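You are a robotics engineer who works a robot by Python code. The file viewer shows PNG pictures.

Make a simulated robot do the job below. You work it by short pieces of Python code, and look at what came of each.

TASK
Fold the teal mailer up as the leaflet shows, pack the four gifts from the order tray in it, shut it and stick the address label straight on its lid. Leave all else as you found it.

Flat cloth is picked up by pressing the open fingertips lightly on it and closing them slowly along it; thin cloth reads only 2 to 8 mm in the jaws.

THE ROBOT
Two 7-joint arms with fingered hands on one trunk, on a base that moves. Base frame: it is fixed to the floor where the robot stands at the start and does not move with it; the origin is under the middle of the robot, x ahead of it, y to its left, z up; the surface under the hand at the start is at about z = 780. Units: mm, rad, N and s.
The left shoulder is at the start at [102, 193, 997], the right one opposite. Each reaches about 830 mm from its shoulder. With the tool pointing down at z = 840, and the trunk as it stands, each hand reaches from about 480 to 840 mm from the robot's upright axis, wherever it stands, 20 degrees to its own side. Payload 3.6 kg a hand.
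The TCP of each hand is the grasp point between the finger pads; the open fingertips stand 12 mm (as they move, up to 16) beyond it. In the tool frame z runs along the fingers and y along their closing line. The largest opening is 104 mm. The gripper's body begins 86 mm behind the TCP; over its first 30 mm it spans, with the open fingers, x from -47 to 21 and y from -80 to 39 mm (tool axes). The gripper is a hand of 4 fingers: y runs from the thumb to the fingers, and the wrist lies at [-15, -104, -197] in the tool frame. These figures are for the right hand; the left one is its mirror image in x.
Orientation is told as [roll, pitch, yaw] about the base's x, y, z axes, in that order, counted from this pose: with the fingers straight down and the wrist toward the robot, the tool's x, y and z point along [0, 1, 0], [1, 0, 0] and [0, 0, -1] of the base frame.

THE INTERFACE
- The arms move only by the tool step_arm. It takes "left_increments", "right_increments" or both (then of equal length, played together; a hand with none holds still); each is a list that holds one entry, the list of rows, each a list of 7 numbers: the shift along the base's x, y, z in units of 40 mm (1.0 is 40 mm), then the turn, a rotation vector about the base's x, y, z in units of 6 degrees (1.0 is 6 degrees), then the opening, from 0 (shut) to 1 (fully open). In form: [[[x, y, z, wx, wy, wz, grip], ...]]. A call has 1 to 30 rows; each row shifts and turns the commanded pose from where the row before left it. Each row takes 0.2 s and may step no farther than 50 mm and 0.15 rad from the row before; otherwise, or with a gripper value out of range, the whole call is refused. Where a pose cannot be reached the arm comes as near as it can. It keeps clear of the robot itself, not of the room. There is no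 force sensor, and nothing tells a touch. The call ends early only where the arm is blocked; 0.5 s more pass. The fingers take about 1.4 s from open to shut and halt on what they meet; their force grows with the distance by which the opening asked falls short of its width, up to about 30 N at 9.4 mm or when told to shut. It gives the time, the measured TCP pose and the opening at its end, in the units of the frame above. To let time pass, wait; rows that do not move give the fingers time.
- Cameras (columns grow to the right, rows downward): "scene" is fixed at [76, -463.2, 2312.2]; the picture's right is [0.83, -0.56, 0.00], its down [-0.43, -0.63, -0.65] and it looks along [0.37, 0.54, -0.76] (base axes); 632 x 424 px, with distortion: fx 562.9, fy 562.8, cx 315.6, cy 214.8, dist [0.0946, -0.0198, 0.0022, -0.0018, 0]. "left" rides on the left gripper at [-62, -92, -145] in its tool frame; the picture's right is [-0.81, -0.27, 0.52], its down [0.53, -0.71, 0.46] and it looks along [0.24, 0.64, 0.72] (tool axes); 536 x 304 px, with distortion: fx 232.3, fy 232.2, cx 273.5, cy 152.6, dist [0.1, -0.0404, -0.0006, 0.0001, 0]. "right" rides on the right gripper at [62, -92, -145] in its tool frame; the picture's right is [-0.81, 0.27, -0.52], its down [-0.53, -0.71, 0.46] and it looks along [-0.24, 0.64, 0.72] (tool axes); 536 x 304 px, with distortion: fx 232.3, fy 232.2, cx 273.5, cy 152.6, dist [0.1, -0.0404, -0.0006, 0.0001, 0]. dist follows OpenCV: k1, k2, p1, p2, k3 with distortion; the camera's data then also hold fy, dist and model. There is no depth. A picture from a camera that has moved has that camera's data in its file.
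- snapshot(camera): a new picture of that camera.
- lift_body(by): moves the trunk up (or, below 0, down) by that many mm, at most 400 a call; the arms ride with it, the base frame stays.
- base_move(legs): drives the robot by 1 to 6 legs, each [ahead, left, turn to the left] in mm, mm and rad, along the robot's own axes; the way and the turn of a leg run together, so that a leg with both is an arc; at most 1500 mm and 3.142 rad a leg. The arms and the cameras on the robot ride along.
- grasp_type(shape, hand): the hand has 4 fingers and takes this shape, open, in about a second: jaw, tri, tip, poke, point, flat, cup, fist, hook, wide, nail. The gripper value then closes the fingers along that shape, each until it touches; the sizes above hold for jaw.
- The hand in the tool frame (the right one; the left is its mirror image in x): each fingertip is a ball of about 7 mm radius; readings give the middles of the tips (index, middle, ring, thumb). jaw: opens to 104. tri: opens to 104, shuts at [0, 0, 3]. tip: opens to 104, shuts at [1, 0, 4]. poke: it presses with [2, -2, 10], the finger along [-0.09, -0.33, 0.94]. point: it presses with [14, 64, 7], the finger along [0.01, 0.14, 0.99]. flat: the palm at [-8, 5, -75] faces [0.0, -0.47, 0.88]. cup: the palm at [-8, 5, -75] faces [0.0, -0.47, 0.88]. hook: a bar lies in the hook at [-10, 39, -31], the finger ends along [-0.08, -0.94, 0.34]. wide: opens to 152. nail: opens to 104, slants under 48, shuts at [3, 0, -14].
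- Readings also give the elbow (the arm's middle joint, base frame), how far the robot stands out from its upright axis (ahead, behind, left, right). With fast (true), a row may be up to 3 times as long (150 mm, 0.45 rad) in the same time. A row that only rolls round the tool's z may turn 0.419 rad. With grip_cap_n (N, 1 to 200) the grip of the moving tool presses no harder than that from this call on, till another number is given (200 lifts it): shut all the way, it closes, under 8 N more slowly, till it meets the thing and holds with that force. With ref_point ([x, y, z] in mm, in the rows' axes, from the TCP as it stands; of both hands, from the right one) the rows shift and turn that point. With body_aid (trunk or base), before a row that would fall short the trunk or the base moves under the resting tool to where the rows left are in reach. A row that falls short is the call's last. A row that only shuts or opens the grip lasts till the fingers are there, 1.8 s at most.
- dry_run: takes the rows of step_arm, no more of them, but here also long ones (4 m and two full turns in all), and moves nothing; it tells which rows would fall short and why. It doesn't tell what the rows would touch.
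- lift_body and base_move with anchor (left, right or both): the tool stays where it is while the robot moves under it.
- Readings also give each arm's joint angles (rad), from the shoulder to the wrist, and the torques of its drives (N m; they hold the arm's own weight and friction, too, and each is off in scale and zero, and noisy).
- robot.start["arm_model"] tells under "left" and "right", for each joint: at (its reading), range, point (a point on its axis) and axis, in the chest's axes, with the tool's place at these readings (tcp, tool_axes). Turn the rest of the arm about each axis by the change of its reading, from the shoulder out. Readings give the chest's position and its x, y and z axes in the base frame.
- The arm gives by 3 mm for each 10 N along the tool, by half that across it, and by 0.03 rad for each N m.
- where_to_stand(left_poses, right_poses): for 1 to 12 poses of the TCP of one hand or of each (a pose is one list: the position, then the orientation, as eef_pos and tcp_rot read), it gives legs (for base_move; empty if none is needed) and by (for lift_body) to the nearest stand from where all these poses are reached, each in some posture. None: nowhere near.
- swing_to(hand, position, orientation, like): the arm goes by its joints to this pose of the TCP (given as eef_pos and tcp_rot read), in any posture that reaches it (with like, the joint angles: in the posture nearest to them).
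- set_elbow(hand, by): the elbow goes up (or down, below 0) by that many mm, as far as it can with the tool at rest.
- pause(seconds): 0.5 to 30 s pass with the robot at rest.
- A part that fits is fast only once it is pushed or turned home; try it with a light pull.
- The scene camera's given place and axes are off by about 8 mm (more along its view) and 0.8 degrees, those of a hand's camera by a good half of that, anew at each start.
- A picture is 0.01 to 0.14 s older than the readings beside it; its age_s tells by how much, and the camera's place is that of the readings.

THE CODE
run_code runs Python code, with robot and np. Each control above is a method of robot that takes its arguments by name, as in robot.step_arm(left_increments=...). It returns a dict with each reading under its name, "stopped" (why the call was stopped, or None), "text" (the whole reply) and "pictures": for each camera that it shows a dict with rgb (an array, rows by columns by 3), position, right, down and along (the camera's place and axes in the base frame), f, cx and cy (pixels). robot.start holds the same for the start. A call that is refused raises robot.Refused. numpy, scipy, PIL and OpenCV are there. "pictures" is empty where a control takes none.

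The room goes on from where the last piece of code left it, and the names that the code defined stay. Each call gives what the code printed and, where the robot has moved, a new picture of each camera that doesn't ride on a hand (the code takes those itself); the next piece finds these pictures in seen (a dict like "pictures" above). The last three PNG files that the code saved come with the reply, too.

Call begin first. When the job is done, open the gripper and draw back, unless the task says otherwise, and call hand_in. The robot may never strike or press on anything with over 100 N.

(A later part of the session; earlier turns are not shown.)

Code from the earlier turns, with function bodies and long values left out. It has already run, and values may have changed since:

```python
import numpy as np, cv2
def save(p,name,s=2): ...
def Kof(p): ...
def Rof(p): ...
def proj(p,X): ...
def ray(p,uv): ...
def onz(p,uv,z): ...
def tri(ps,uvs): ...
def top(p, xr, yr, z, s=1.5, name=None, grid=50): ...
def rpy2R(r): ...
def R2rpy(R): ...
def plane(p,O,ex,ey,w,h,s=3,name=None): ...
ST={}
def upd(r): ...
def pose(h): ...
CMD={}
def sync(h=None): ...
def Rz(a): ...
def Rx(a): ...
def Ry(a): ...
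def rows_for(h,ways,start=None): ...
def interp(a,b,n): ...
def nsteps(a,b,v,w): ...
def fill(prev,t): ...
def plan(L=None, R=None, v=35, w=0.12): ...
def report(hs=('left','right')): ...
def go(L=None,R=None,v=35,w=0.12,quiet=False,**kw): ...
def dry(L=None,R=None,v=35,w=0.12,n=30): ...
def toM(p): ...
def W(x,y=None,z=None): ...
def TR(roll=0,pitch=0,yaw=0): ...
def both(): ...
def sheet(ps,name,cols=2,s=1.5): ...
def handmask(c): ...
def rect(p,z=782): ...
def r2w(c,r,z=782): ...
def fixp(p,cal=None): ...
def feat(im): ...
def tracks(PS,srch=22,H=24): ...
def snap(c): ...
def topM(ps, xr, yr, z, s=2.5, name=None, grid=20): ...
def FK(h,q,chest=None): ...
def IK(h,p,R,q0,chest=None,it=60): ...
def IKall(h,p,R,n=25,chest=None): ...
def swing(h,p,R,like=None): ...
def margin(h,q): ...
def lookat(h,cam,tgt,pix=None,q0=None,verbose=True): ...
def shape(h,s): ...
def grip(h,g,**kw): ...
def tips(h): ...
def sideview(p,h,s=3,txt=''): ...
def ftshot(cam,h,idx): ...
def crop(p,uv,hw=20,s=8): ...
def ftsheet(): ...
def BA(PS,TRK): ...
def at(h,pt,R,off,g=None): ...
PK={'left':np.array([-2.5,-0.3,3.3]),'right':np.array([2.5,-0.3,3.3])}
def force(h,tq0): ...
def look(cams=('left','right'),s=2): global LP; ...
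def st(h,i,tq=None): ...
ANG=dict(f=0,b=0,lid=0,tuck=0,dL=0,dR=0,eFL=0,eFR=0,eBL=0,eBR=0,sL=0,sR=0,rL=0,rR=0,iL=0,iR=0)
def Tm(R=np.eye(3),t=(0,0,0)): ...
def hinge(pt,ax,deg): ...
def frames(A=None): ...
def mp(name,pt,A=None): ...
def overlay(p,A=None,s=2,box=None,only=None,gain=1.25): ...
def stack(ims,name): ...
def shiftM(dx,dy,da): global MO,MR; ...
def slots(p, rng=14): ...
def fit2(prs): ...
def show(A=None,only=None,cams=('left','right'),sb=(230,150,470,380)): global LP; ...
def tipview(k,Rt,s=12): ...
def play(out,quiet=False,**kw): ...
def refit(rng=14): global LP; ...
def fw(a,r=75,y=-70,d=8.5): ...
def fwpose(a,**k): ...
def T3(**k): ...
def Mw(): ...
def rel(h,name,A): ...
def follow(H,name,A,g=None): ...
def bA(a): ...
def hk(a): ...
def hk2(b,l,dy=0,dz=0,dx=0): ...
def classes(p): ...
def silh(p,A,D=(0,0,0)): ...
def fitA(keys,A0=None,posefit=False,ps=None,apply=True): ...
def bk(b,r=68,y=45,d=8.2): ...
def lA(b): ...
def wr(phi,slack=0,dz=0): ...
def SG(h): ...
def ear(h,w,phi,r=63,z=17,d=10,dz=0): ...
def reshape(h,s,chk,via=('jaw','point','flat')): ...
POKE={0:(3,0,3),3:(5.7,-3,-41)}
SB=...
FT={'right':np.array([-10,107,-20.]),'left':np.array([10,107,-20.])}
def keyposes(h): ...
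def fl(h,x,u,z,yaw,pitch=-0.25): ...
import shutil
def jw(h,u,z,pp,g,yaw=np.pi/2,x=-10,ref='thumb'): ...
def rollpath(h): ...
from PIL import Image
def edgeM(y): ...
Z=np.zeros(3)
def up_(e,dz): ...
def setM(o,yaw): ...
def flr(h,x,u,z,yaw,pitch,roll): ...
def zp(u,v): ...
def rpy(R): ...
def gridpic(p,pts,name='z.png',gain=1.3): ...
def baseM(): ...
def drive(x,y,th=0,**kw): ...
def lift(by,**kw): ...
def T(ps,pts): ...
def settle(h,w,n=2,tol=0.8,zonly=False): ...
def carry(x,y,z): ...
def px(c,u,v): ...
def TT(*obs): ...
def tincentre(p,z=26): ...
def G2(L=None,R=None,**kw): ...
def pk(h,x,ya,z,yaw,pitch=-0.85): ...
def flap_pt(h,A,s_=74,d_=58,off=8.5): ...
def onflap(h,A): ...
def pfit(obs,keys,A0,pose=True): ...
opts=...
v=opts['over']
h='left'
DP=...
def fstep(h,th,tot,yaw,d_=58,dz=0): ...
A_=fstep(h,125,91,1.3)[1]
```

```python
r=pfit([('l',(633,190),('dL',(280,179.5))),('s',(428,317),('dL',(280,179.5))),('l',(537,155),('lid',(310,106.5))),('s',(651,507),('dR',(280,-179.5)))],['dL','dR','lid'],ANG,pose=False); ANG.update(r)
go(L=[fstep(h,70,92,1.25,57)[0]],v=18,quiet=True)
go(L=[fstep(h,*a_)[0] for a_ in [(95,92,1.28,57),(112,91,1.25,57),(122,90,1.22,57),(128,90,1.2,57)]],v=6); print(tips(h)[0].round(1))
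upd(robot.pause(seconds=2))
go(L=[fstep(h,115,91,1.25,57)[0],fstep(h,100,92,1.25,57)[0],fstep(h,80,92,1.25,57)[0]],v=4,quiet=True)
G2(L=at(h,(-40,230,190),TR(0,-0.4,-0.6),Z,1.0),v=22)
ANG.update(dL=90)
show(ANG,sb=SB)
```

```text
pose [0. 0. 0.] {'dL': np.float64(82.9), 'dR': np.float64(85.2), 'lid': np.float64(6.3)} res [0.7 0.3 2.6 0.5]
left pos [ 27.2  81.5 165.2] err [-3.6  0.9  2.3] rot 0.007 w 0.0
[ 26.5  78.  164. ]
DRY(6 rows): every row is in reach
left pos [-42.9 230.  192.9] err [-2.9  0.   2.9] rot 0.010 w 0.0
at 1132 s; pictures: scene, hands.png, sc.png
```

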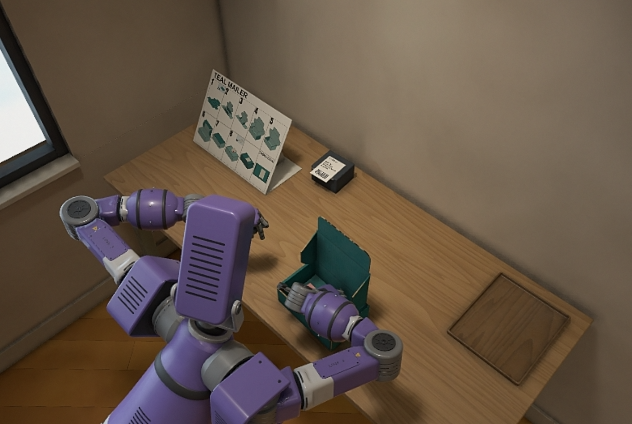

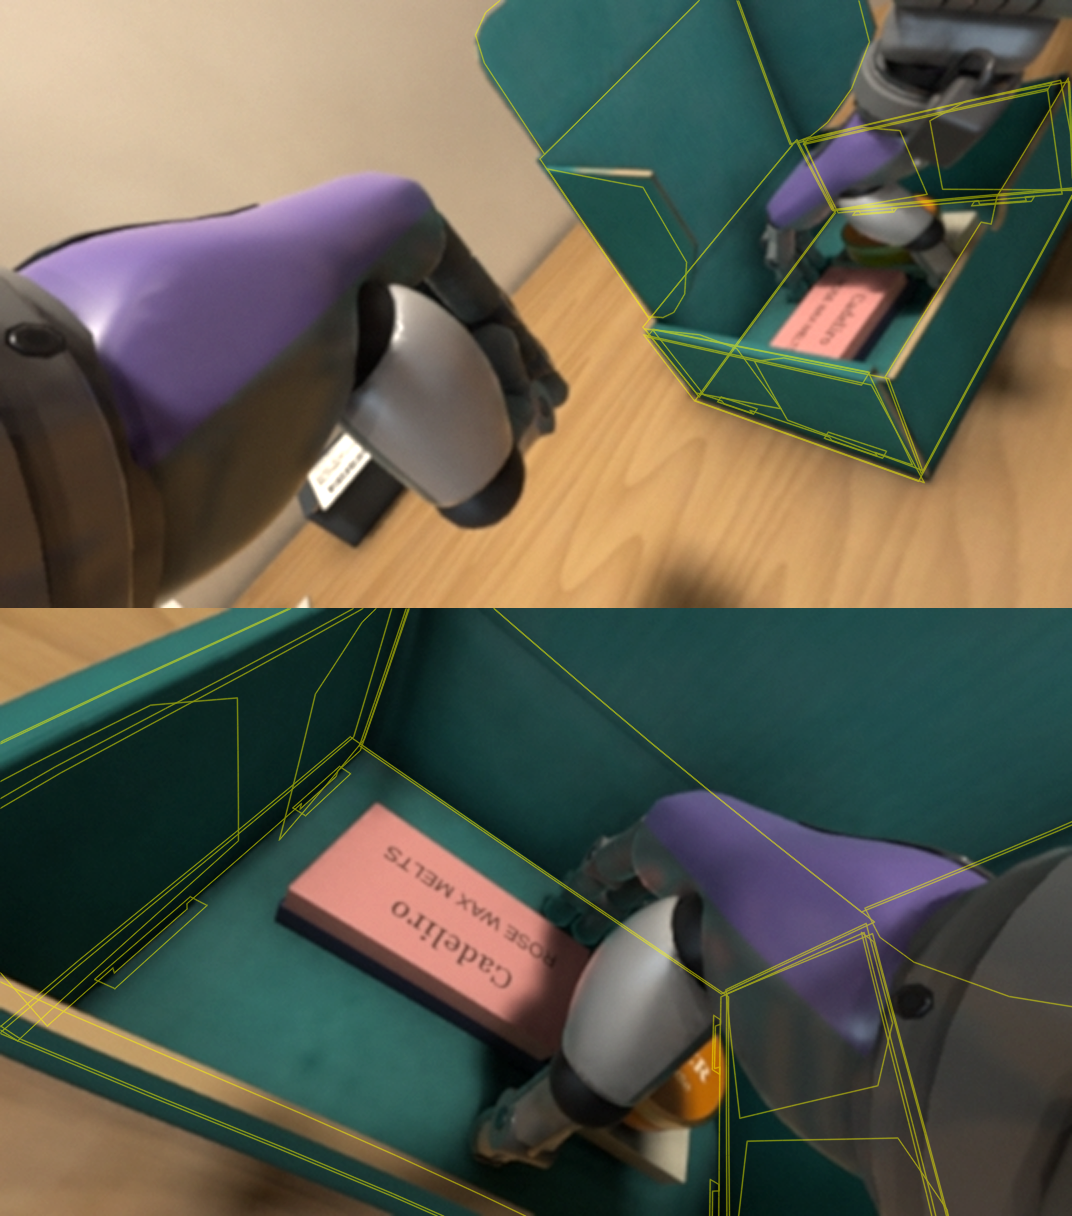

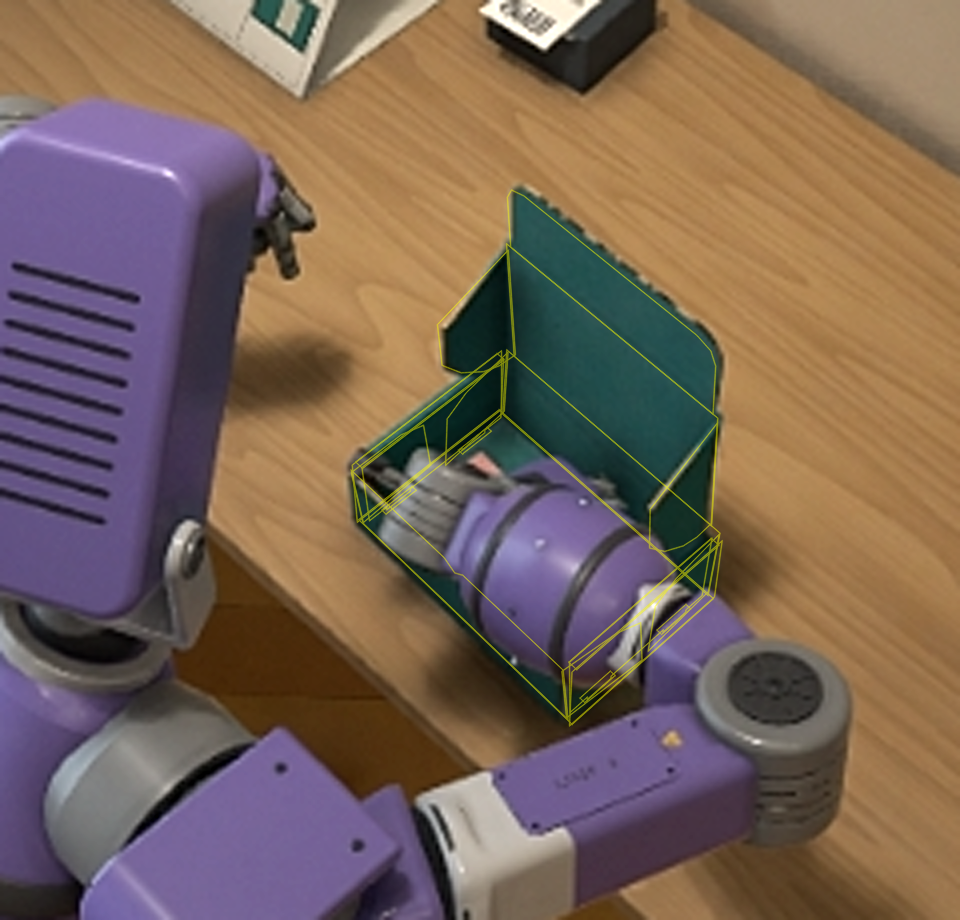

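```python
r=pfit([('l',(651,174),('dL',(280,179.5))),('s',(443,327),('dL',(280,179.5))),('l',(537,157),('lid',(310,106.5))),('s',(651,507),('dR',(280,-179.5))),('s',(723,413),('lid',(310,-106.5)))],['dL','dR','lid'],ANG,pose=False); ANG.update(r)
G2(R=[at('right',(-4,-6,40),TR(),Z,0.82),at('right',(-10,-8,125),TR(),Z,0.8),at('right',(-15,-10,255),TR(),Z,0.8),at('right',(-10,-230,260),TR(0,0,0.3),Z,0.8),at('right',(10,-330,210),TR(0,-0.4,1.0),Z,0.8)],v=28)
reshape('right','poke',POKE)
LPIN=[at('left',(-20,200,258),TR(0,0,-0.2),PK['left'],1.0),at('left',(-10,40,255),TR(0,0,0),PK['left'],1.0),at('left',(3,40,60),TR(0,0,0),PK['left'],1.0)]
print(dry(L=LPIN,v=48,w=0.14),ST['left_joint angles'],ST['right_joint angles'])
show(ANG,sb=SB)
```

```text
pose [0. 0. 0.] {'dL': np.float64(97.6), 'dR': np.float64(85.2), 'lid': np.float64(5.6)} res [0.7 1.4 1.1 0.  1.2]
DRY(17 rows): every row is in reach
right pos [  10.1 -330.   208.3] err [ 0.1 -0.  -1.7] rot 0.002 w 82.6
poke ok None
DRY(14 rows): every row is in reach
True [1.302, 1.751, -0.71, 2.395, 1.532, -0.44, 0.164] [2.007, 1.593, -1.306, 1.768, 2.417, -0.998, -0.998]
at 1140 s; pictures: scene, hands.png, sc.png
```

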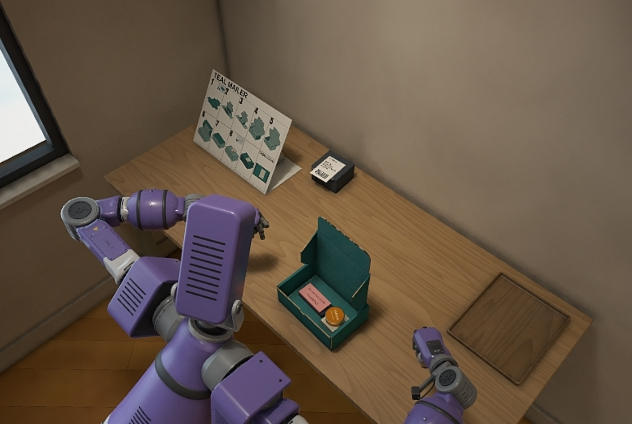

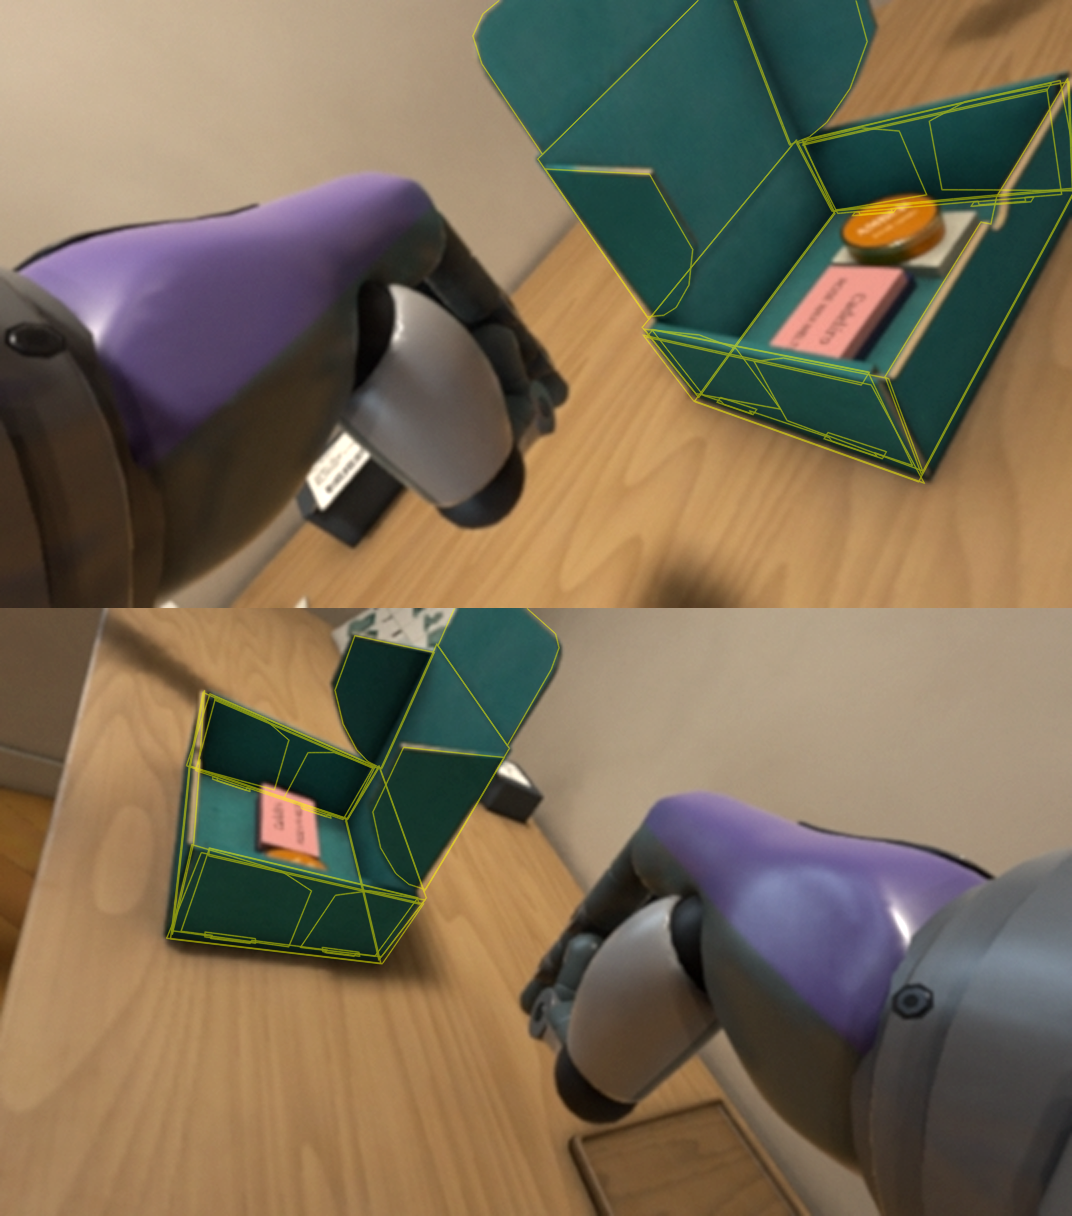

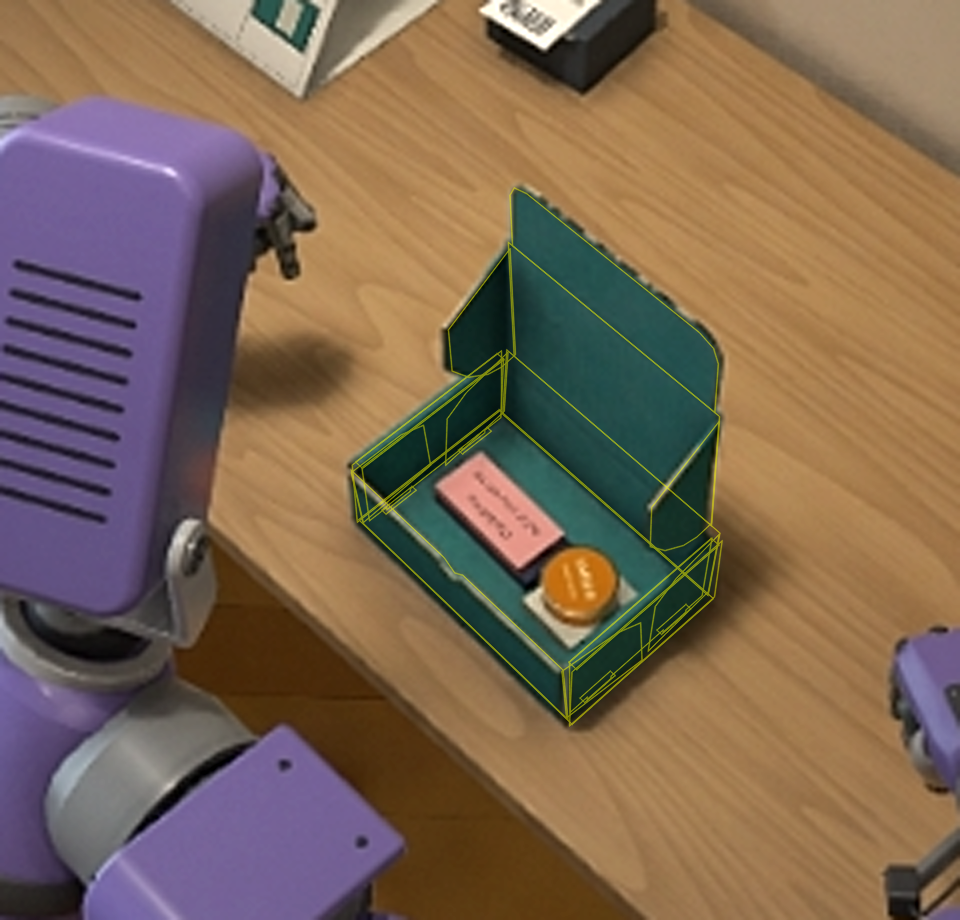

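```python
G2(L=LPIN,v=28); go(L=at('left',(3,40,44),TR(),PK['left'],1.0),v=6,quiet=True); print(tips('left')[0].round(1))
tq=np.array(ST['left_joint torques'])
go(L=at('left',(3,40,36),TR(),PK['left'],1.0),v=2); print(tips('left')[0].round(1), force('left',tq))
h='right'
G2(R=[pk(h,10,200,165,1.25),fstep(h,70,92,1.25,57,2)[0]],v=20)
go(R=[fstep(h,*a_)[0] for a_ in [(95,92,1.28,57,2),(112,91,1.25,57,2),(123,90,1.22,57,2)]],v=5); t=tips(h)[0]; print(t.round(1))
def thest(t): 
    v=np.array([76-t[0],106.5-abs(t[1])]); return 90+np.degrees(np.arctan2(v[1],v[0])+np.arcsin(8.5/np.linalg.norm(v)))
print(thest(t))
show(fstep(h,123,90,1.2)[1],sb=SB)
```

```text
DRY(14 rows): every row is in reach
left pos [ 0.8 40.5 65.4] err [-2.5 -2.   2.1] rot 0.008 w 0.0
[ 2.1 38.4 46.3]
left pos [ 0.5 40.9 40.3] err [-2.8 -1.6  1. ] rot 0.008 w 0.0
[ 1.5 38.1 37.9] [-0.1  -0.04  0.04]
DRY(6 rows): every row is in reach
right pos [  24.5 -135.2  161.8] err [-0.4  1.1 -1.3] rot 0.008 w 0.3
right pos [ 28.1 -83.5 163.7] err [-0.3  1.5 -1.2] rot 0.004 w 0.3
[ 27.  -79.9 163.5]
127.31143287978395
at 1153 s; pictures: scene, hands.png, sc.png
```

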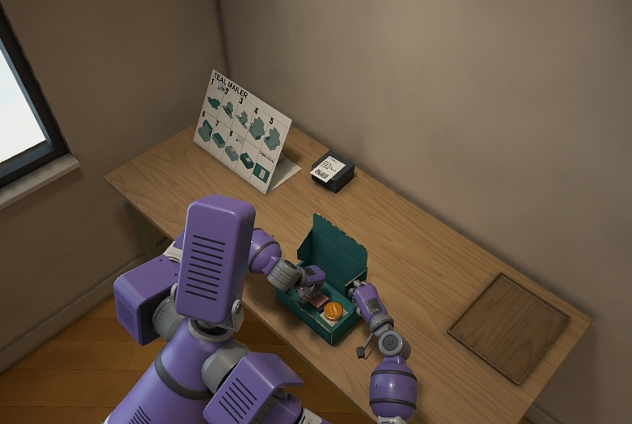

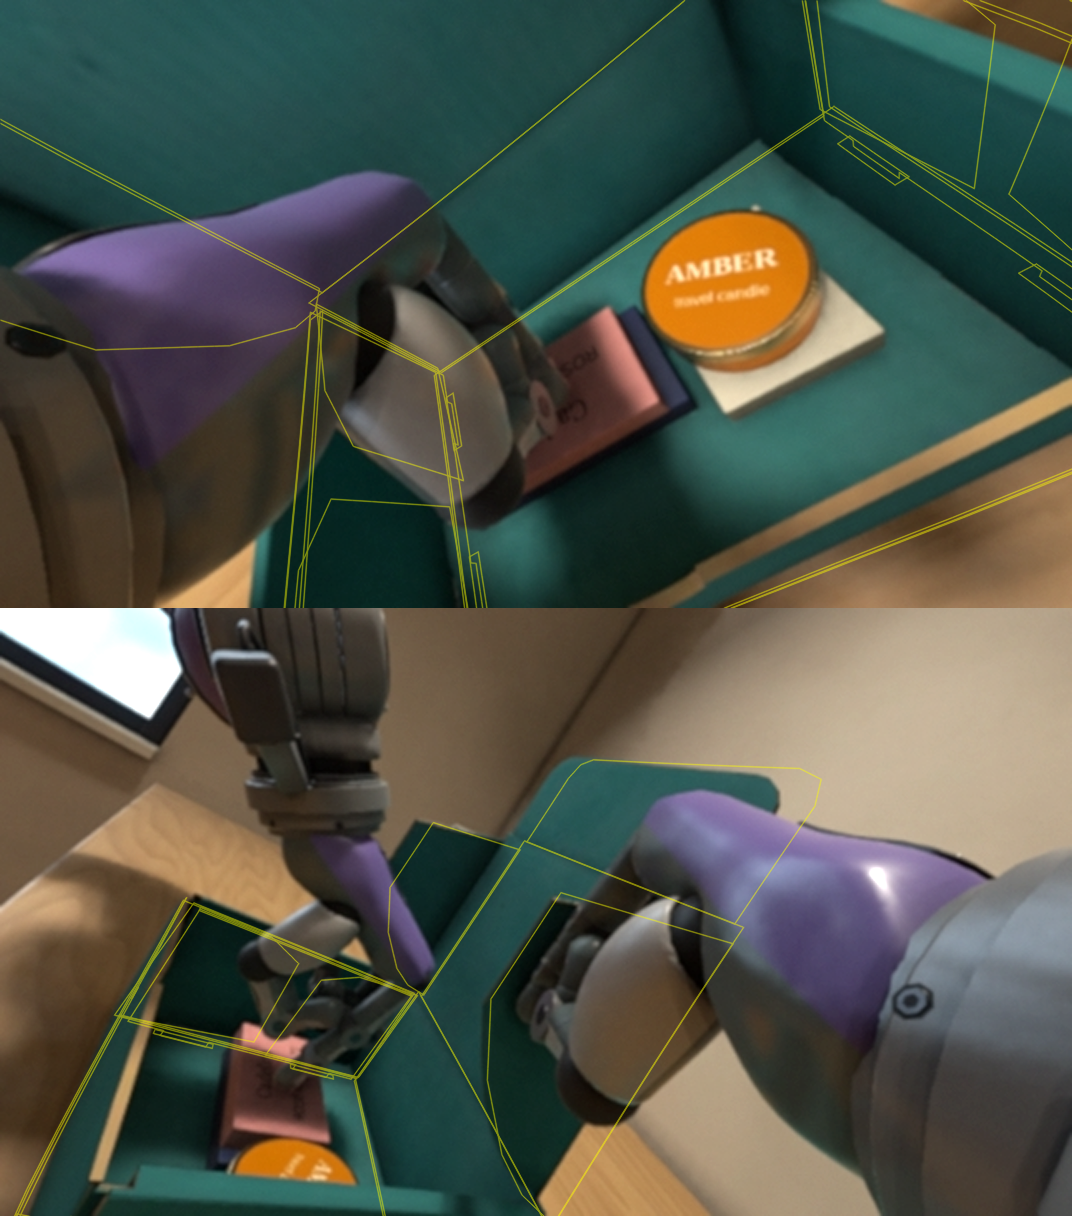

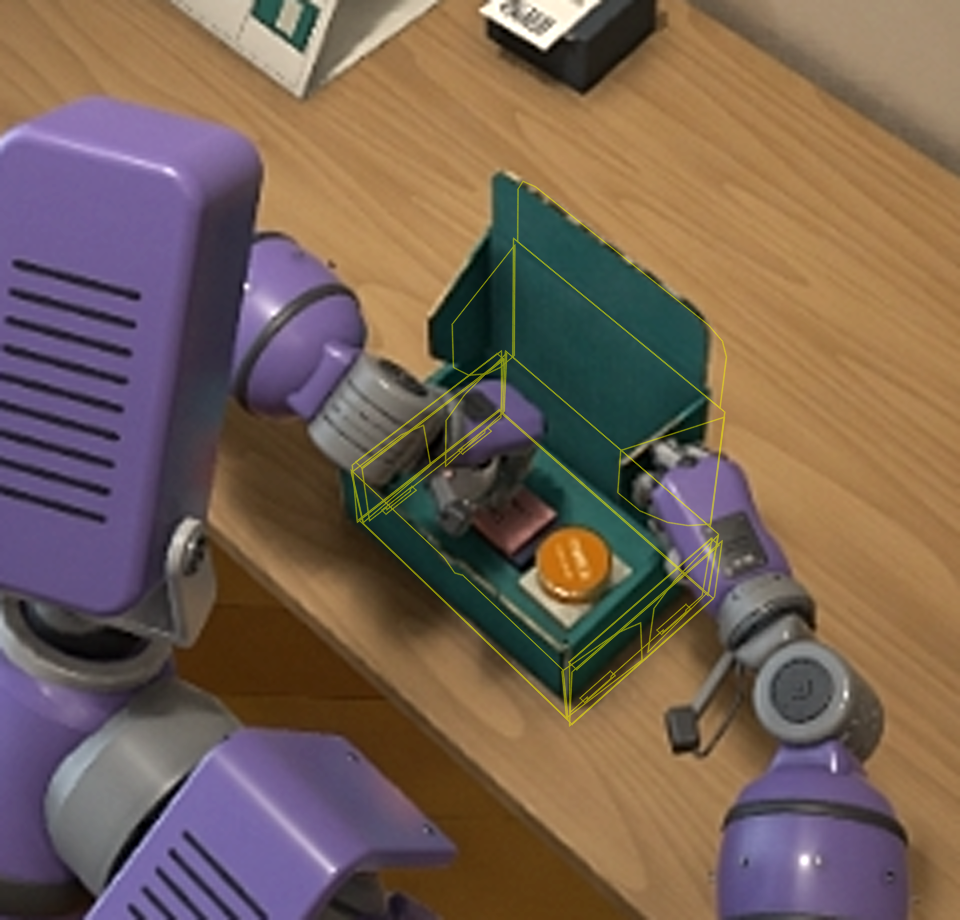

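```python
tq=np.array(ST['left_joint torques'])
for z in (33,30.5):
    go(L=at('left',(3,40,z),TR(),PK['left'],1.0),v=2); print(tips('left')[0].round(1), force('left',tq))
A_=dict(ANG); A_.update(dR=105,b=87,lid=3)
show(A_,sb=SB)
obs=[('l',(760,142),(74.5,-110,3)),('s',(568,702),(-78,-121.5,0)),('s',(567,648),(-78,-121.5,83)),('r',(196,897),(-78,121.5,83)),('s',(428,317),('dL',(280,179.5))),('r',(416,822),('dL',(280,179.5))),('s',(621,461),('dR',(280,-179.5))),('r',(553,900),('dR',(280,-179.5))),('s',(707,401),('lid',(310,-106.5)))]
r=pfit(obs,['dR','lid'],A_); A_.update(r); show(A_,sb=SB); print(onflap('right',A_))
```

```text
left pos [ 1.6 40.5 38.1] err [-1.7 -2.   1.8] rot 0.008 w 0.0
[ 2.6 37.7 35.7] [-1.18  0.15 -1.83]
left pos [ 2.2 40.1 37.5] err [-1.1 -2.4  3.7] rot 0.007 w 0.0
[ 0.5 37.8 34.8] [-1.75  1.05 -4.02]
pose [ 4.36 17.38  0.04] {'dR': np.float64(99.5), 'lid': np.float64(6.5)} res [4.1 1.4 1.1 1.5 0.7 1.1 2.2 0.8 2. ]
M: [612.72 302.83 781.  ] 0.2004593267135833
[80.1 57.7  2.4]
at 1154 s; pictures: scene, hands.png, sc.png
```

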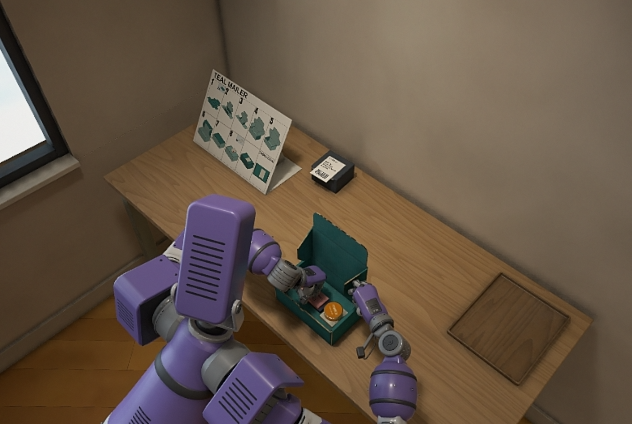

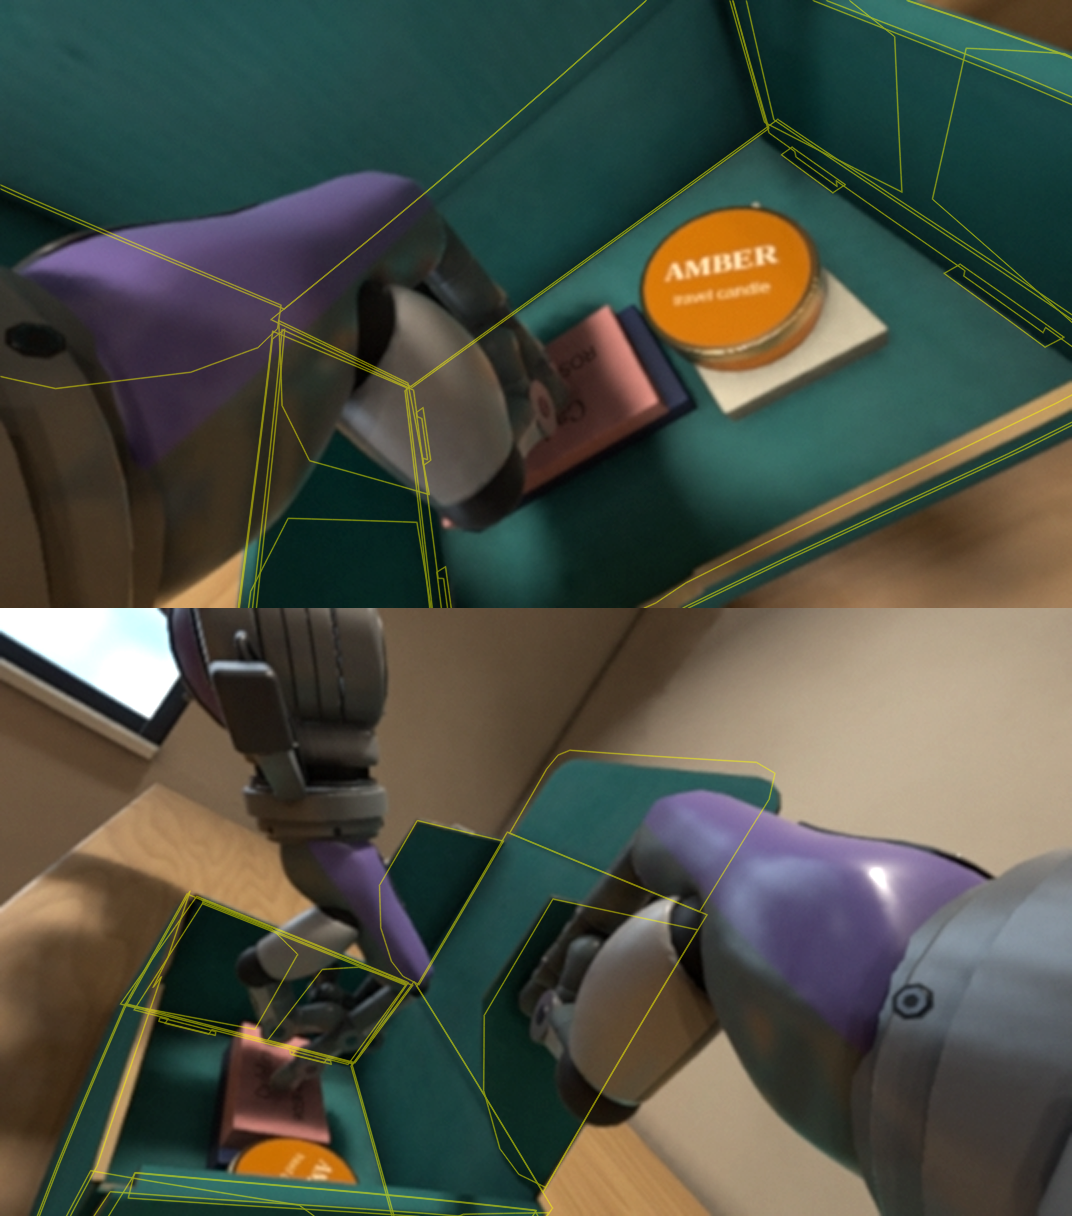

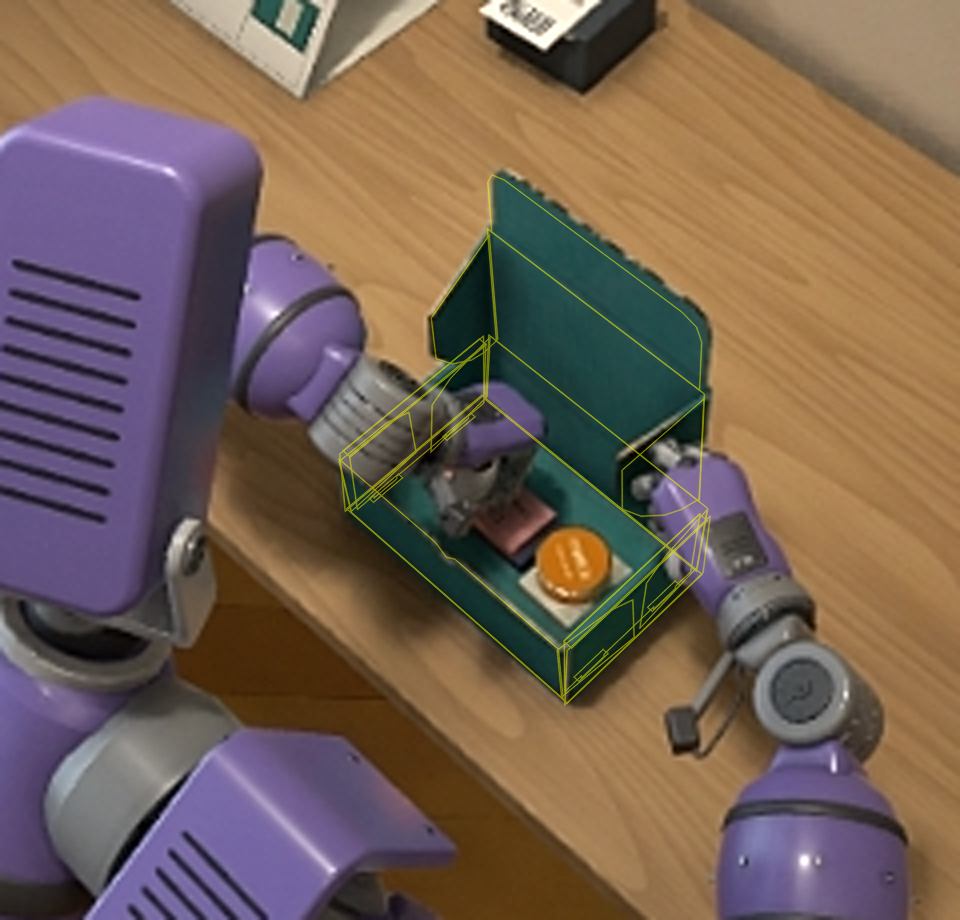

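```python
go(L=(CMD['left'][0]-[0,0,2.5],CMD['left'][1],1.0),v=2); print(force('left',tq))
print(tips(h)[0].round(1),thest(tips(h)[0]))
go(R=[fstep(h,*a_)[0] for a_ in [(112,91,1.22,57,2),(121,90,1.2,57,2)]],v=4); t=tips(h)[0]; print(t.round(1),thest(t))
upd(robot.pause(seconds=2))
show(fstep(h,124,90,1.2)[1],sb=SB); shutil.copy('sc.png','sc_a.png')
go(R=[fstep(h,112,91,1.25,57)[0],fstep(h,98,92,1.25,57)[0],fstep(h,78,92,1.25,57)[0]],v=3.5,quiet=True)
G2(R=at(h,(-40,-230,190),TR(0,-0.4,0.6),Z,1.0),v=22)
ANG.update(dR=91)
show(ANG,sb=SB); Image.open('sc_a.png').save('sc_a2.png')
```

```text
left pos [-2.  22.6 36. ] err [-1.9 -2.5  4.7] rot 0.005 w 0.0
[-1.79 -0.38 -9.  ]
[ 18.4 -98.6 162.9] 106.18293888449288
right pos [ 25.2 -86.7 164.3] err [-2.4  0.2 -0.6] rot 0.004 w 0.3
[ 21.8 -87.2 161. ] 118.10797420891629
DRY(6 rows): every row is in reach
right pos [ -41.  -229.2  188.6] err [-1.   0.8 -1.4] rot 0.001 w 0.3
at 1165 s; pictures: scene, hands.png, sc.png, sc_a2.png
```

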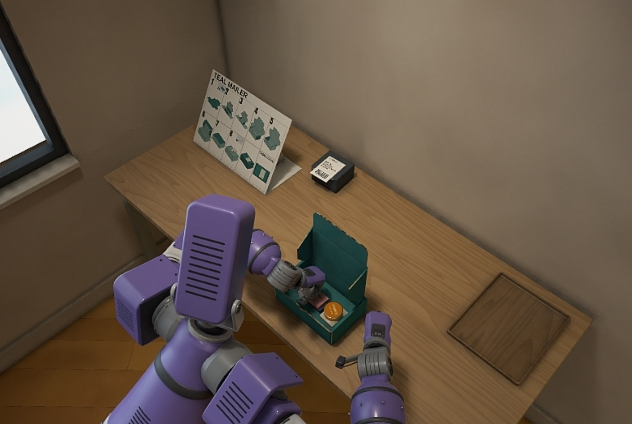

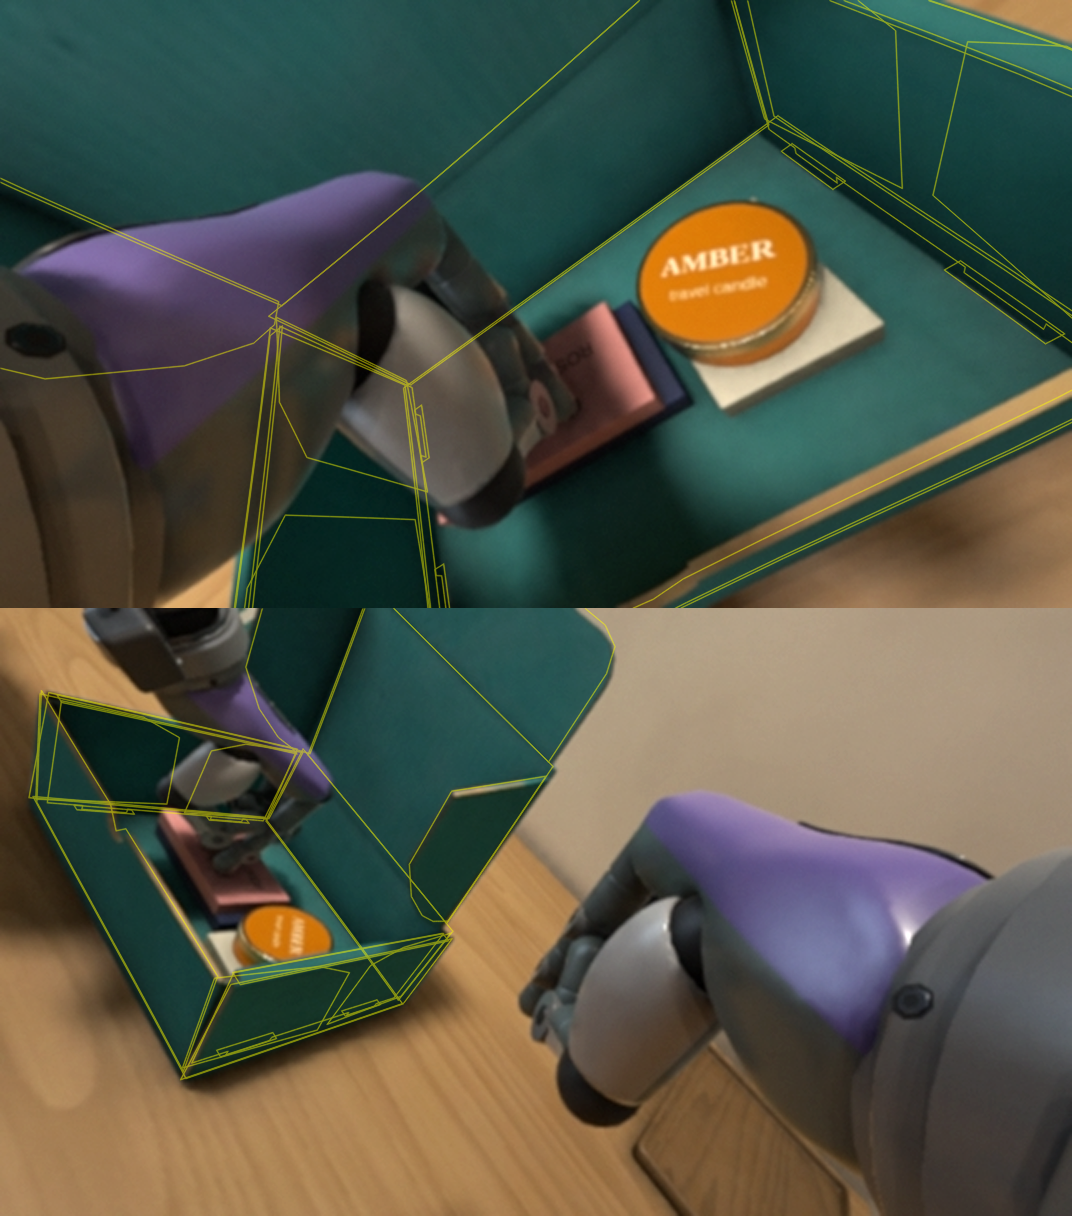

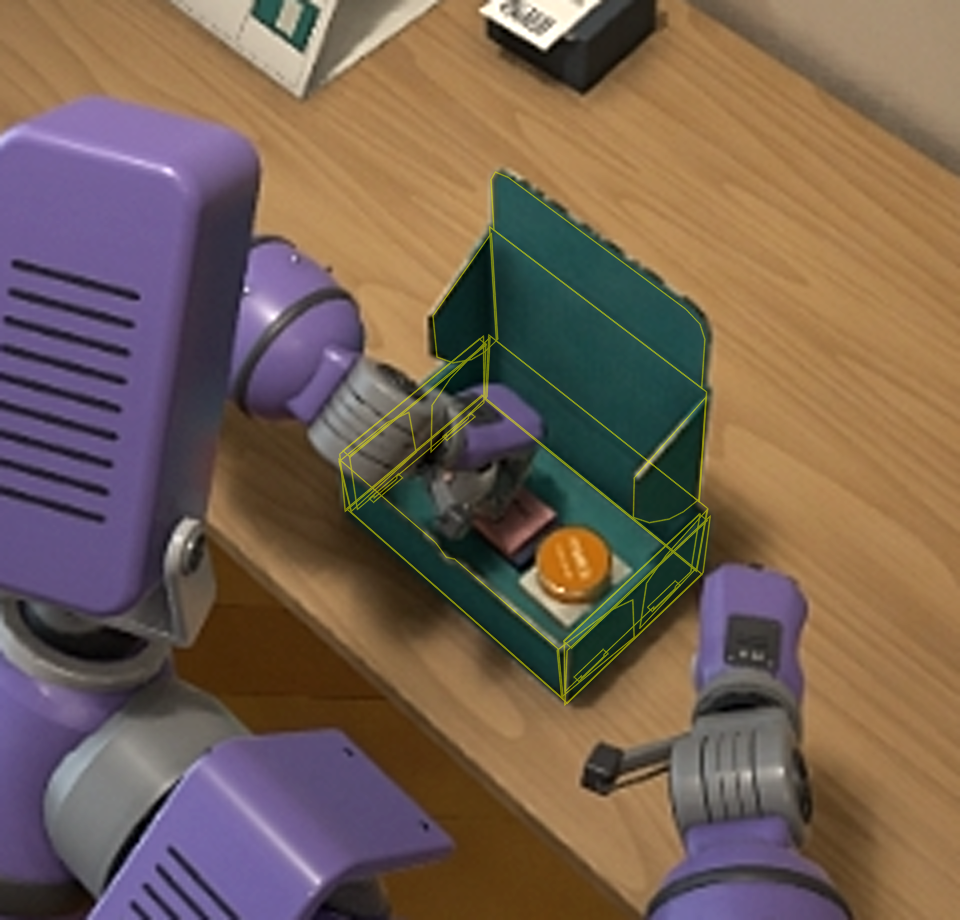

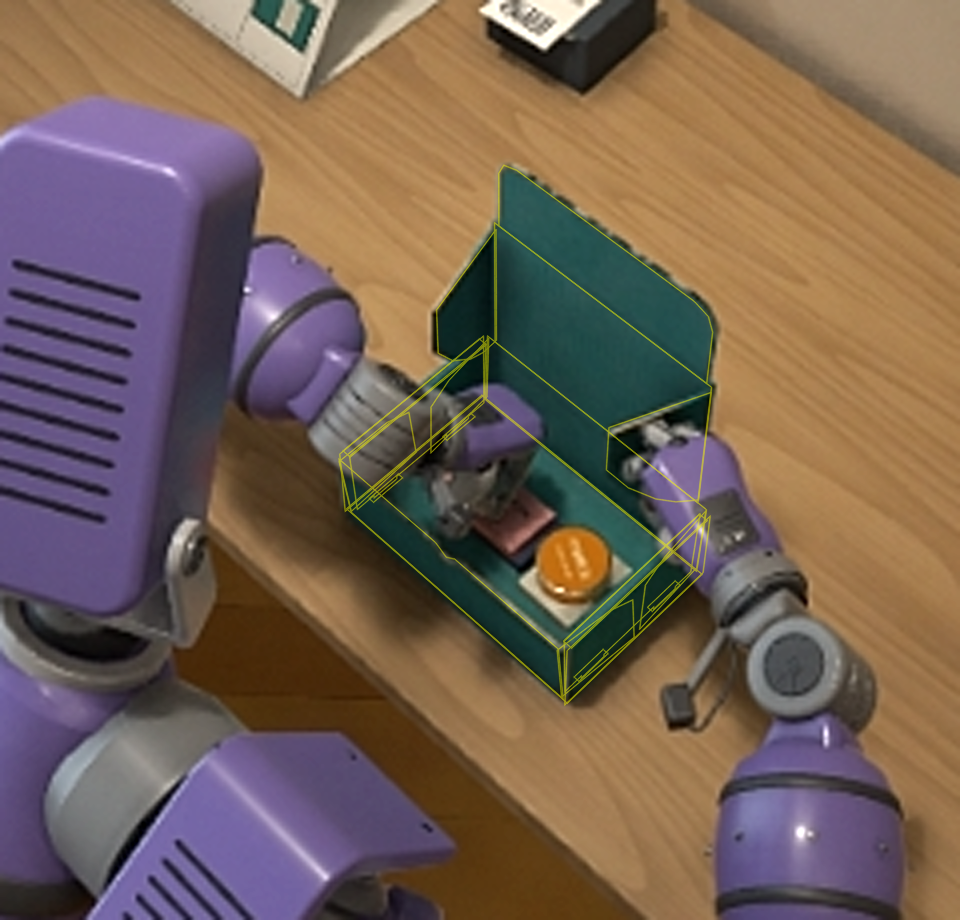

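```python
r=pfit([('r',(452,792),('dR',(280,-179.5))),('s',(636,478),('dR',(280,-179.5))),('r',(555,768),('lid',(310,-106.5))),('s',(429,318),('dL',(280,179.5)))],['dL','dR','lid'],ANG,pose=False); ANG.update(r)
G2(L=[at('left',(0,22,70),TR(),PK['left'],1.0),at('left',(-10,25,255),TR(),PK['left'],1.0),at('left',(-30,230,258),TR(0,0,-0.2),PK['left'],1.0)],v=28)
drive(-530,0)
shape('left','flat')
SUP=lambda x,y,z,pitch=-0.8,yaw=0.0: at('left',(x,y,z),TR(0,pitch,yaw),FT['left'],1.0)
for wp in [SUP(-80,0,170),SUP(25,0,196),SUP(-80,0,170,yaw=-0.3),SUP(25,0,196,yaw=-0.3)]:
    print([(round(s[0],2),np.round(s[1],1).tolist(),s[2].round().tolist()) for s in IKall('left',wp[0],wp[1],n=12)[:2]])
def tk(x,z,y=-20,yaw=0.9,pitch=-0.3): return at('right',(x,y,z),TR(0,pitch,yaw),PK['right'],1.0)
TP1=[tk(20,350,-120),tk(92,345),tk(92,289),tk(45,288),tk(8,280),tk(-15.5,267.8),tk(-32,242.4),tk(-35,227.4),tk(-34,211)]
print(dry(R=TP1,v=48,w=0.14)); report(); print(ST['left_joint angles'],ST['right_joint angles'])
```

```text
pose [0. 0. 0.] {'dL': np.float64(96.3), 'dR': np.float64(90.2), 'lid': np.float64(5.5)} res [0.2 0.2 1.5 1.1]
DRY(10 rows): every row is in reach
left pos [-31.2 231.  263.7] err [-2.  -1.4  2.4] rot 0.010 w 0.0
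drive None (array([-525.59,    1.25]), np.float64(-0.008459326713583293)) [497.0, 279.0, 555.0, 575.0]
[(np.float64(0.1), [0.1, -0.0, -0.9, 2.4, -1.3, -0.9, 0.7], [-562.0, 169.0, 25.0]), (np.float64(0.1), [0.4, 0.2, -1.1, 2.4, -1.2, -1.2, 0.9], [-480.0, 227.0, 4.0])]
[(np.float64(0.24), [0.7, 0.1, -0.9, 2.3, -0.9, -1.2, 0.8], [-382.0, 205.0, 6.0]), (np.float64(0.24), [0.8, 0.2, -0.9, 2.3, -0.8, -1.3, 0.8], [-363.0, 221.0, 12.0])]
[]
[(np.float64(0.13), [0.9, 0.5, -0.9, 2.4, -0.5, -1.1, 0.9], [-341.0, 328.0, 51.0]), (np.float64(0.13), [0.5, -0.0, -0.4, 2.4, -0.2, -0.8, 0.1], [-452.0, 179.0, 1.0])]
DRY(16 rows): every row is in reach
True
left pos [-74.5 238.3 261.9] err [ 0.2 -2.1 -1.5] rot 0.000 w 0.0
right pos [ -85.5 -219.9  188.6] err [-1.8 -0.8  0.5] rot 0.000 w 0.3
[2.309, 1.297, -1.192, 2.231, 1.491, -1.492, 0.747] [1.297, 1.716, -0.709, 2.429, 1.361, -0.476, 0.339]
at 1171 s; pictures: scene
```

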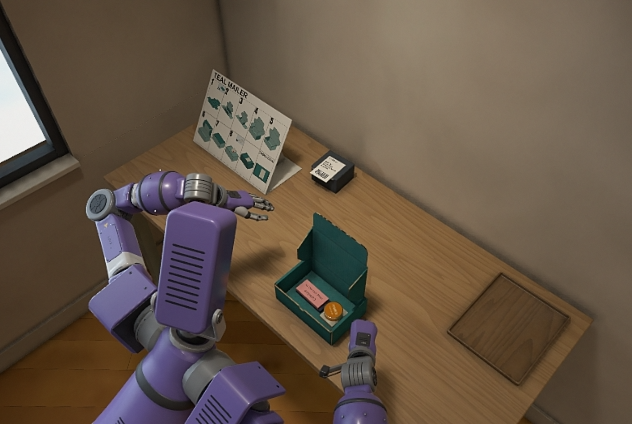

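```python
drive(-575,0)
LS=[SUP(20,220,300,-0.2),SUP(20,10,290,-0.4),SUP(20,0,230,-0.65),SUP(22,0,195,-0.8)]
print(dry(L=LS,v=48,w=0.14))
print(dry(R=TP1,v=48,w=0.14))
show(ANG,sb=SB)
```

```text
drive None (array([-572.24,   -2.84]), np.float64(-0.00545932671358329)) [568.0, 280.0, 555.0, 574.0]
DRY(11 rows): every row is in reach
True
DRY(17 rows): every row is in reach
True
at 1172 s; pictures: scene, hands.png, sc.png
```

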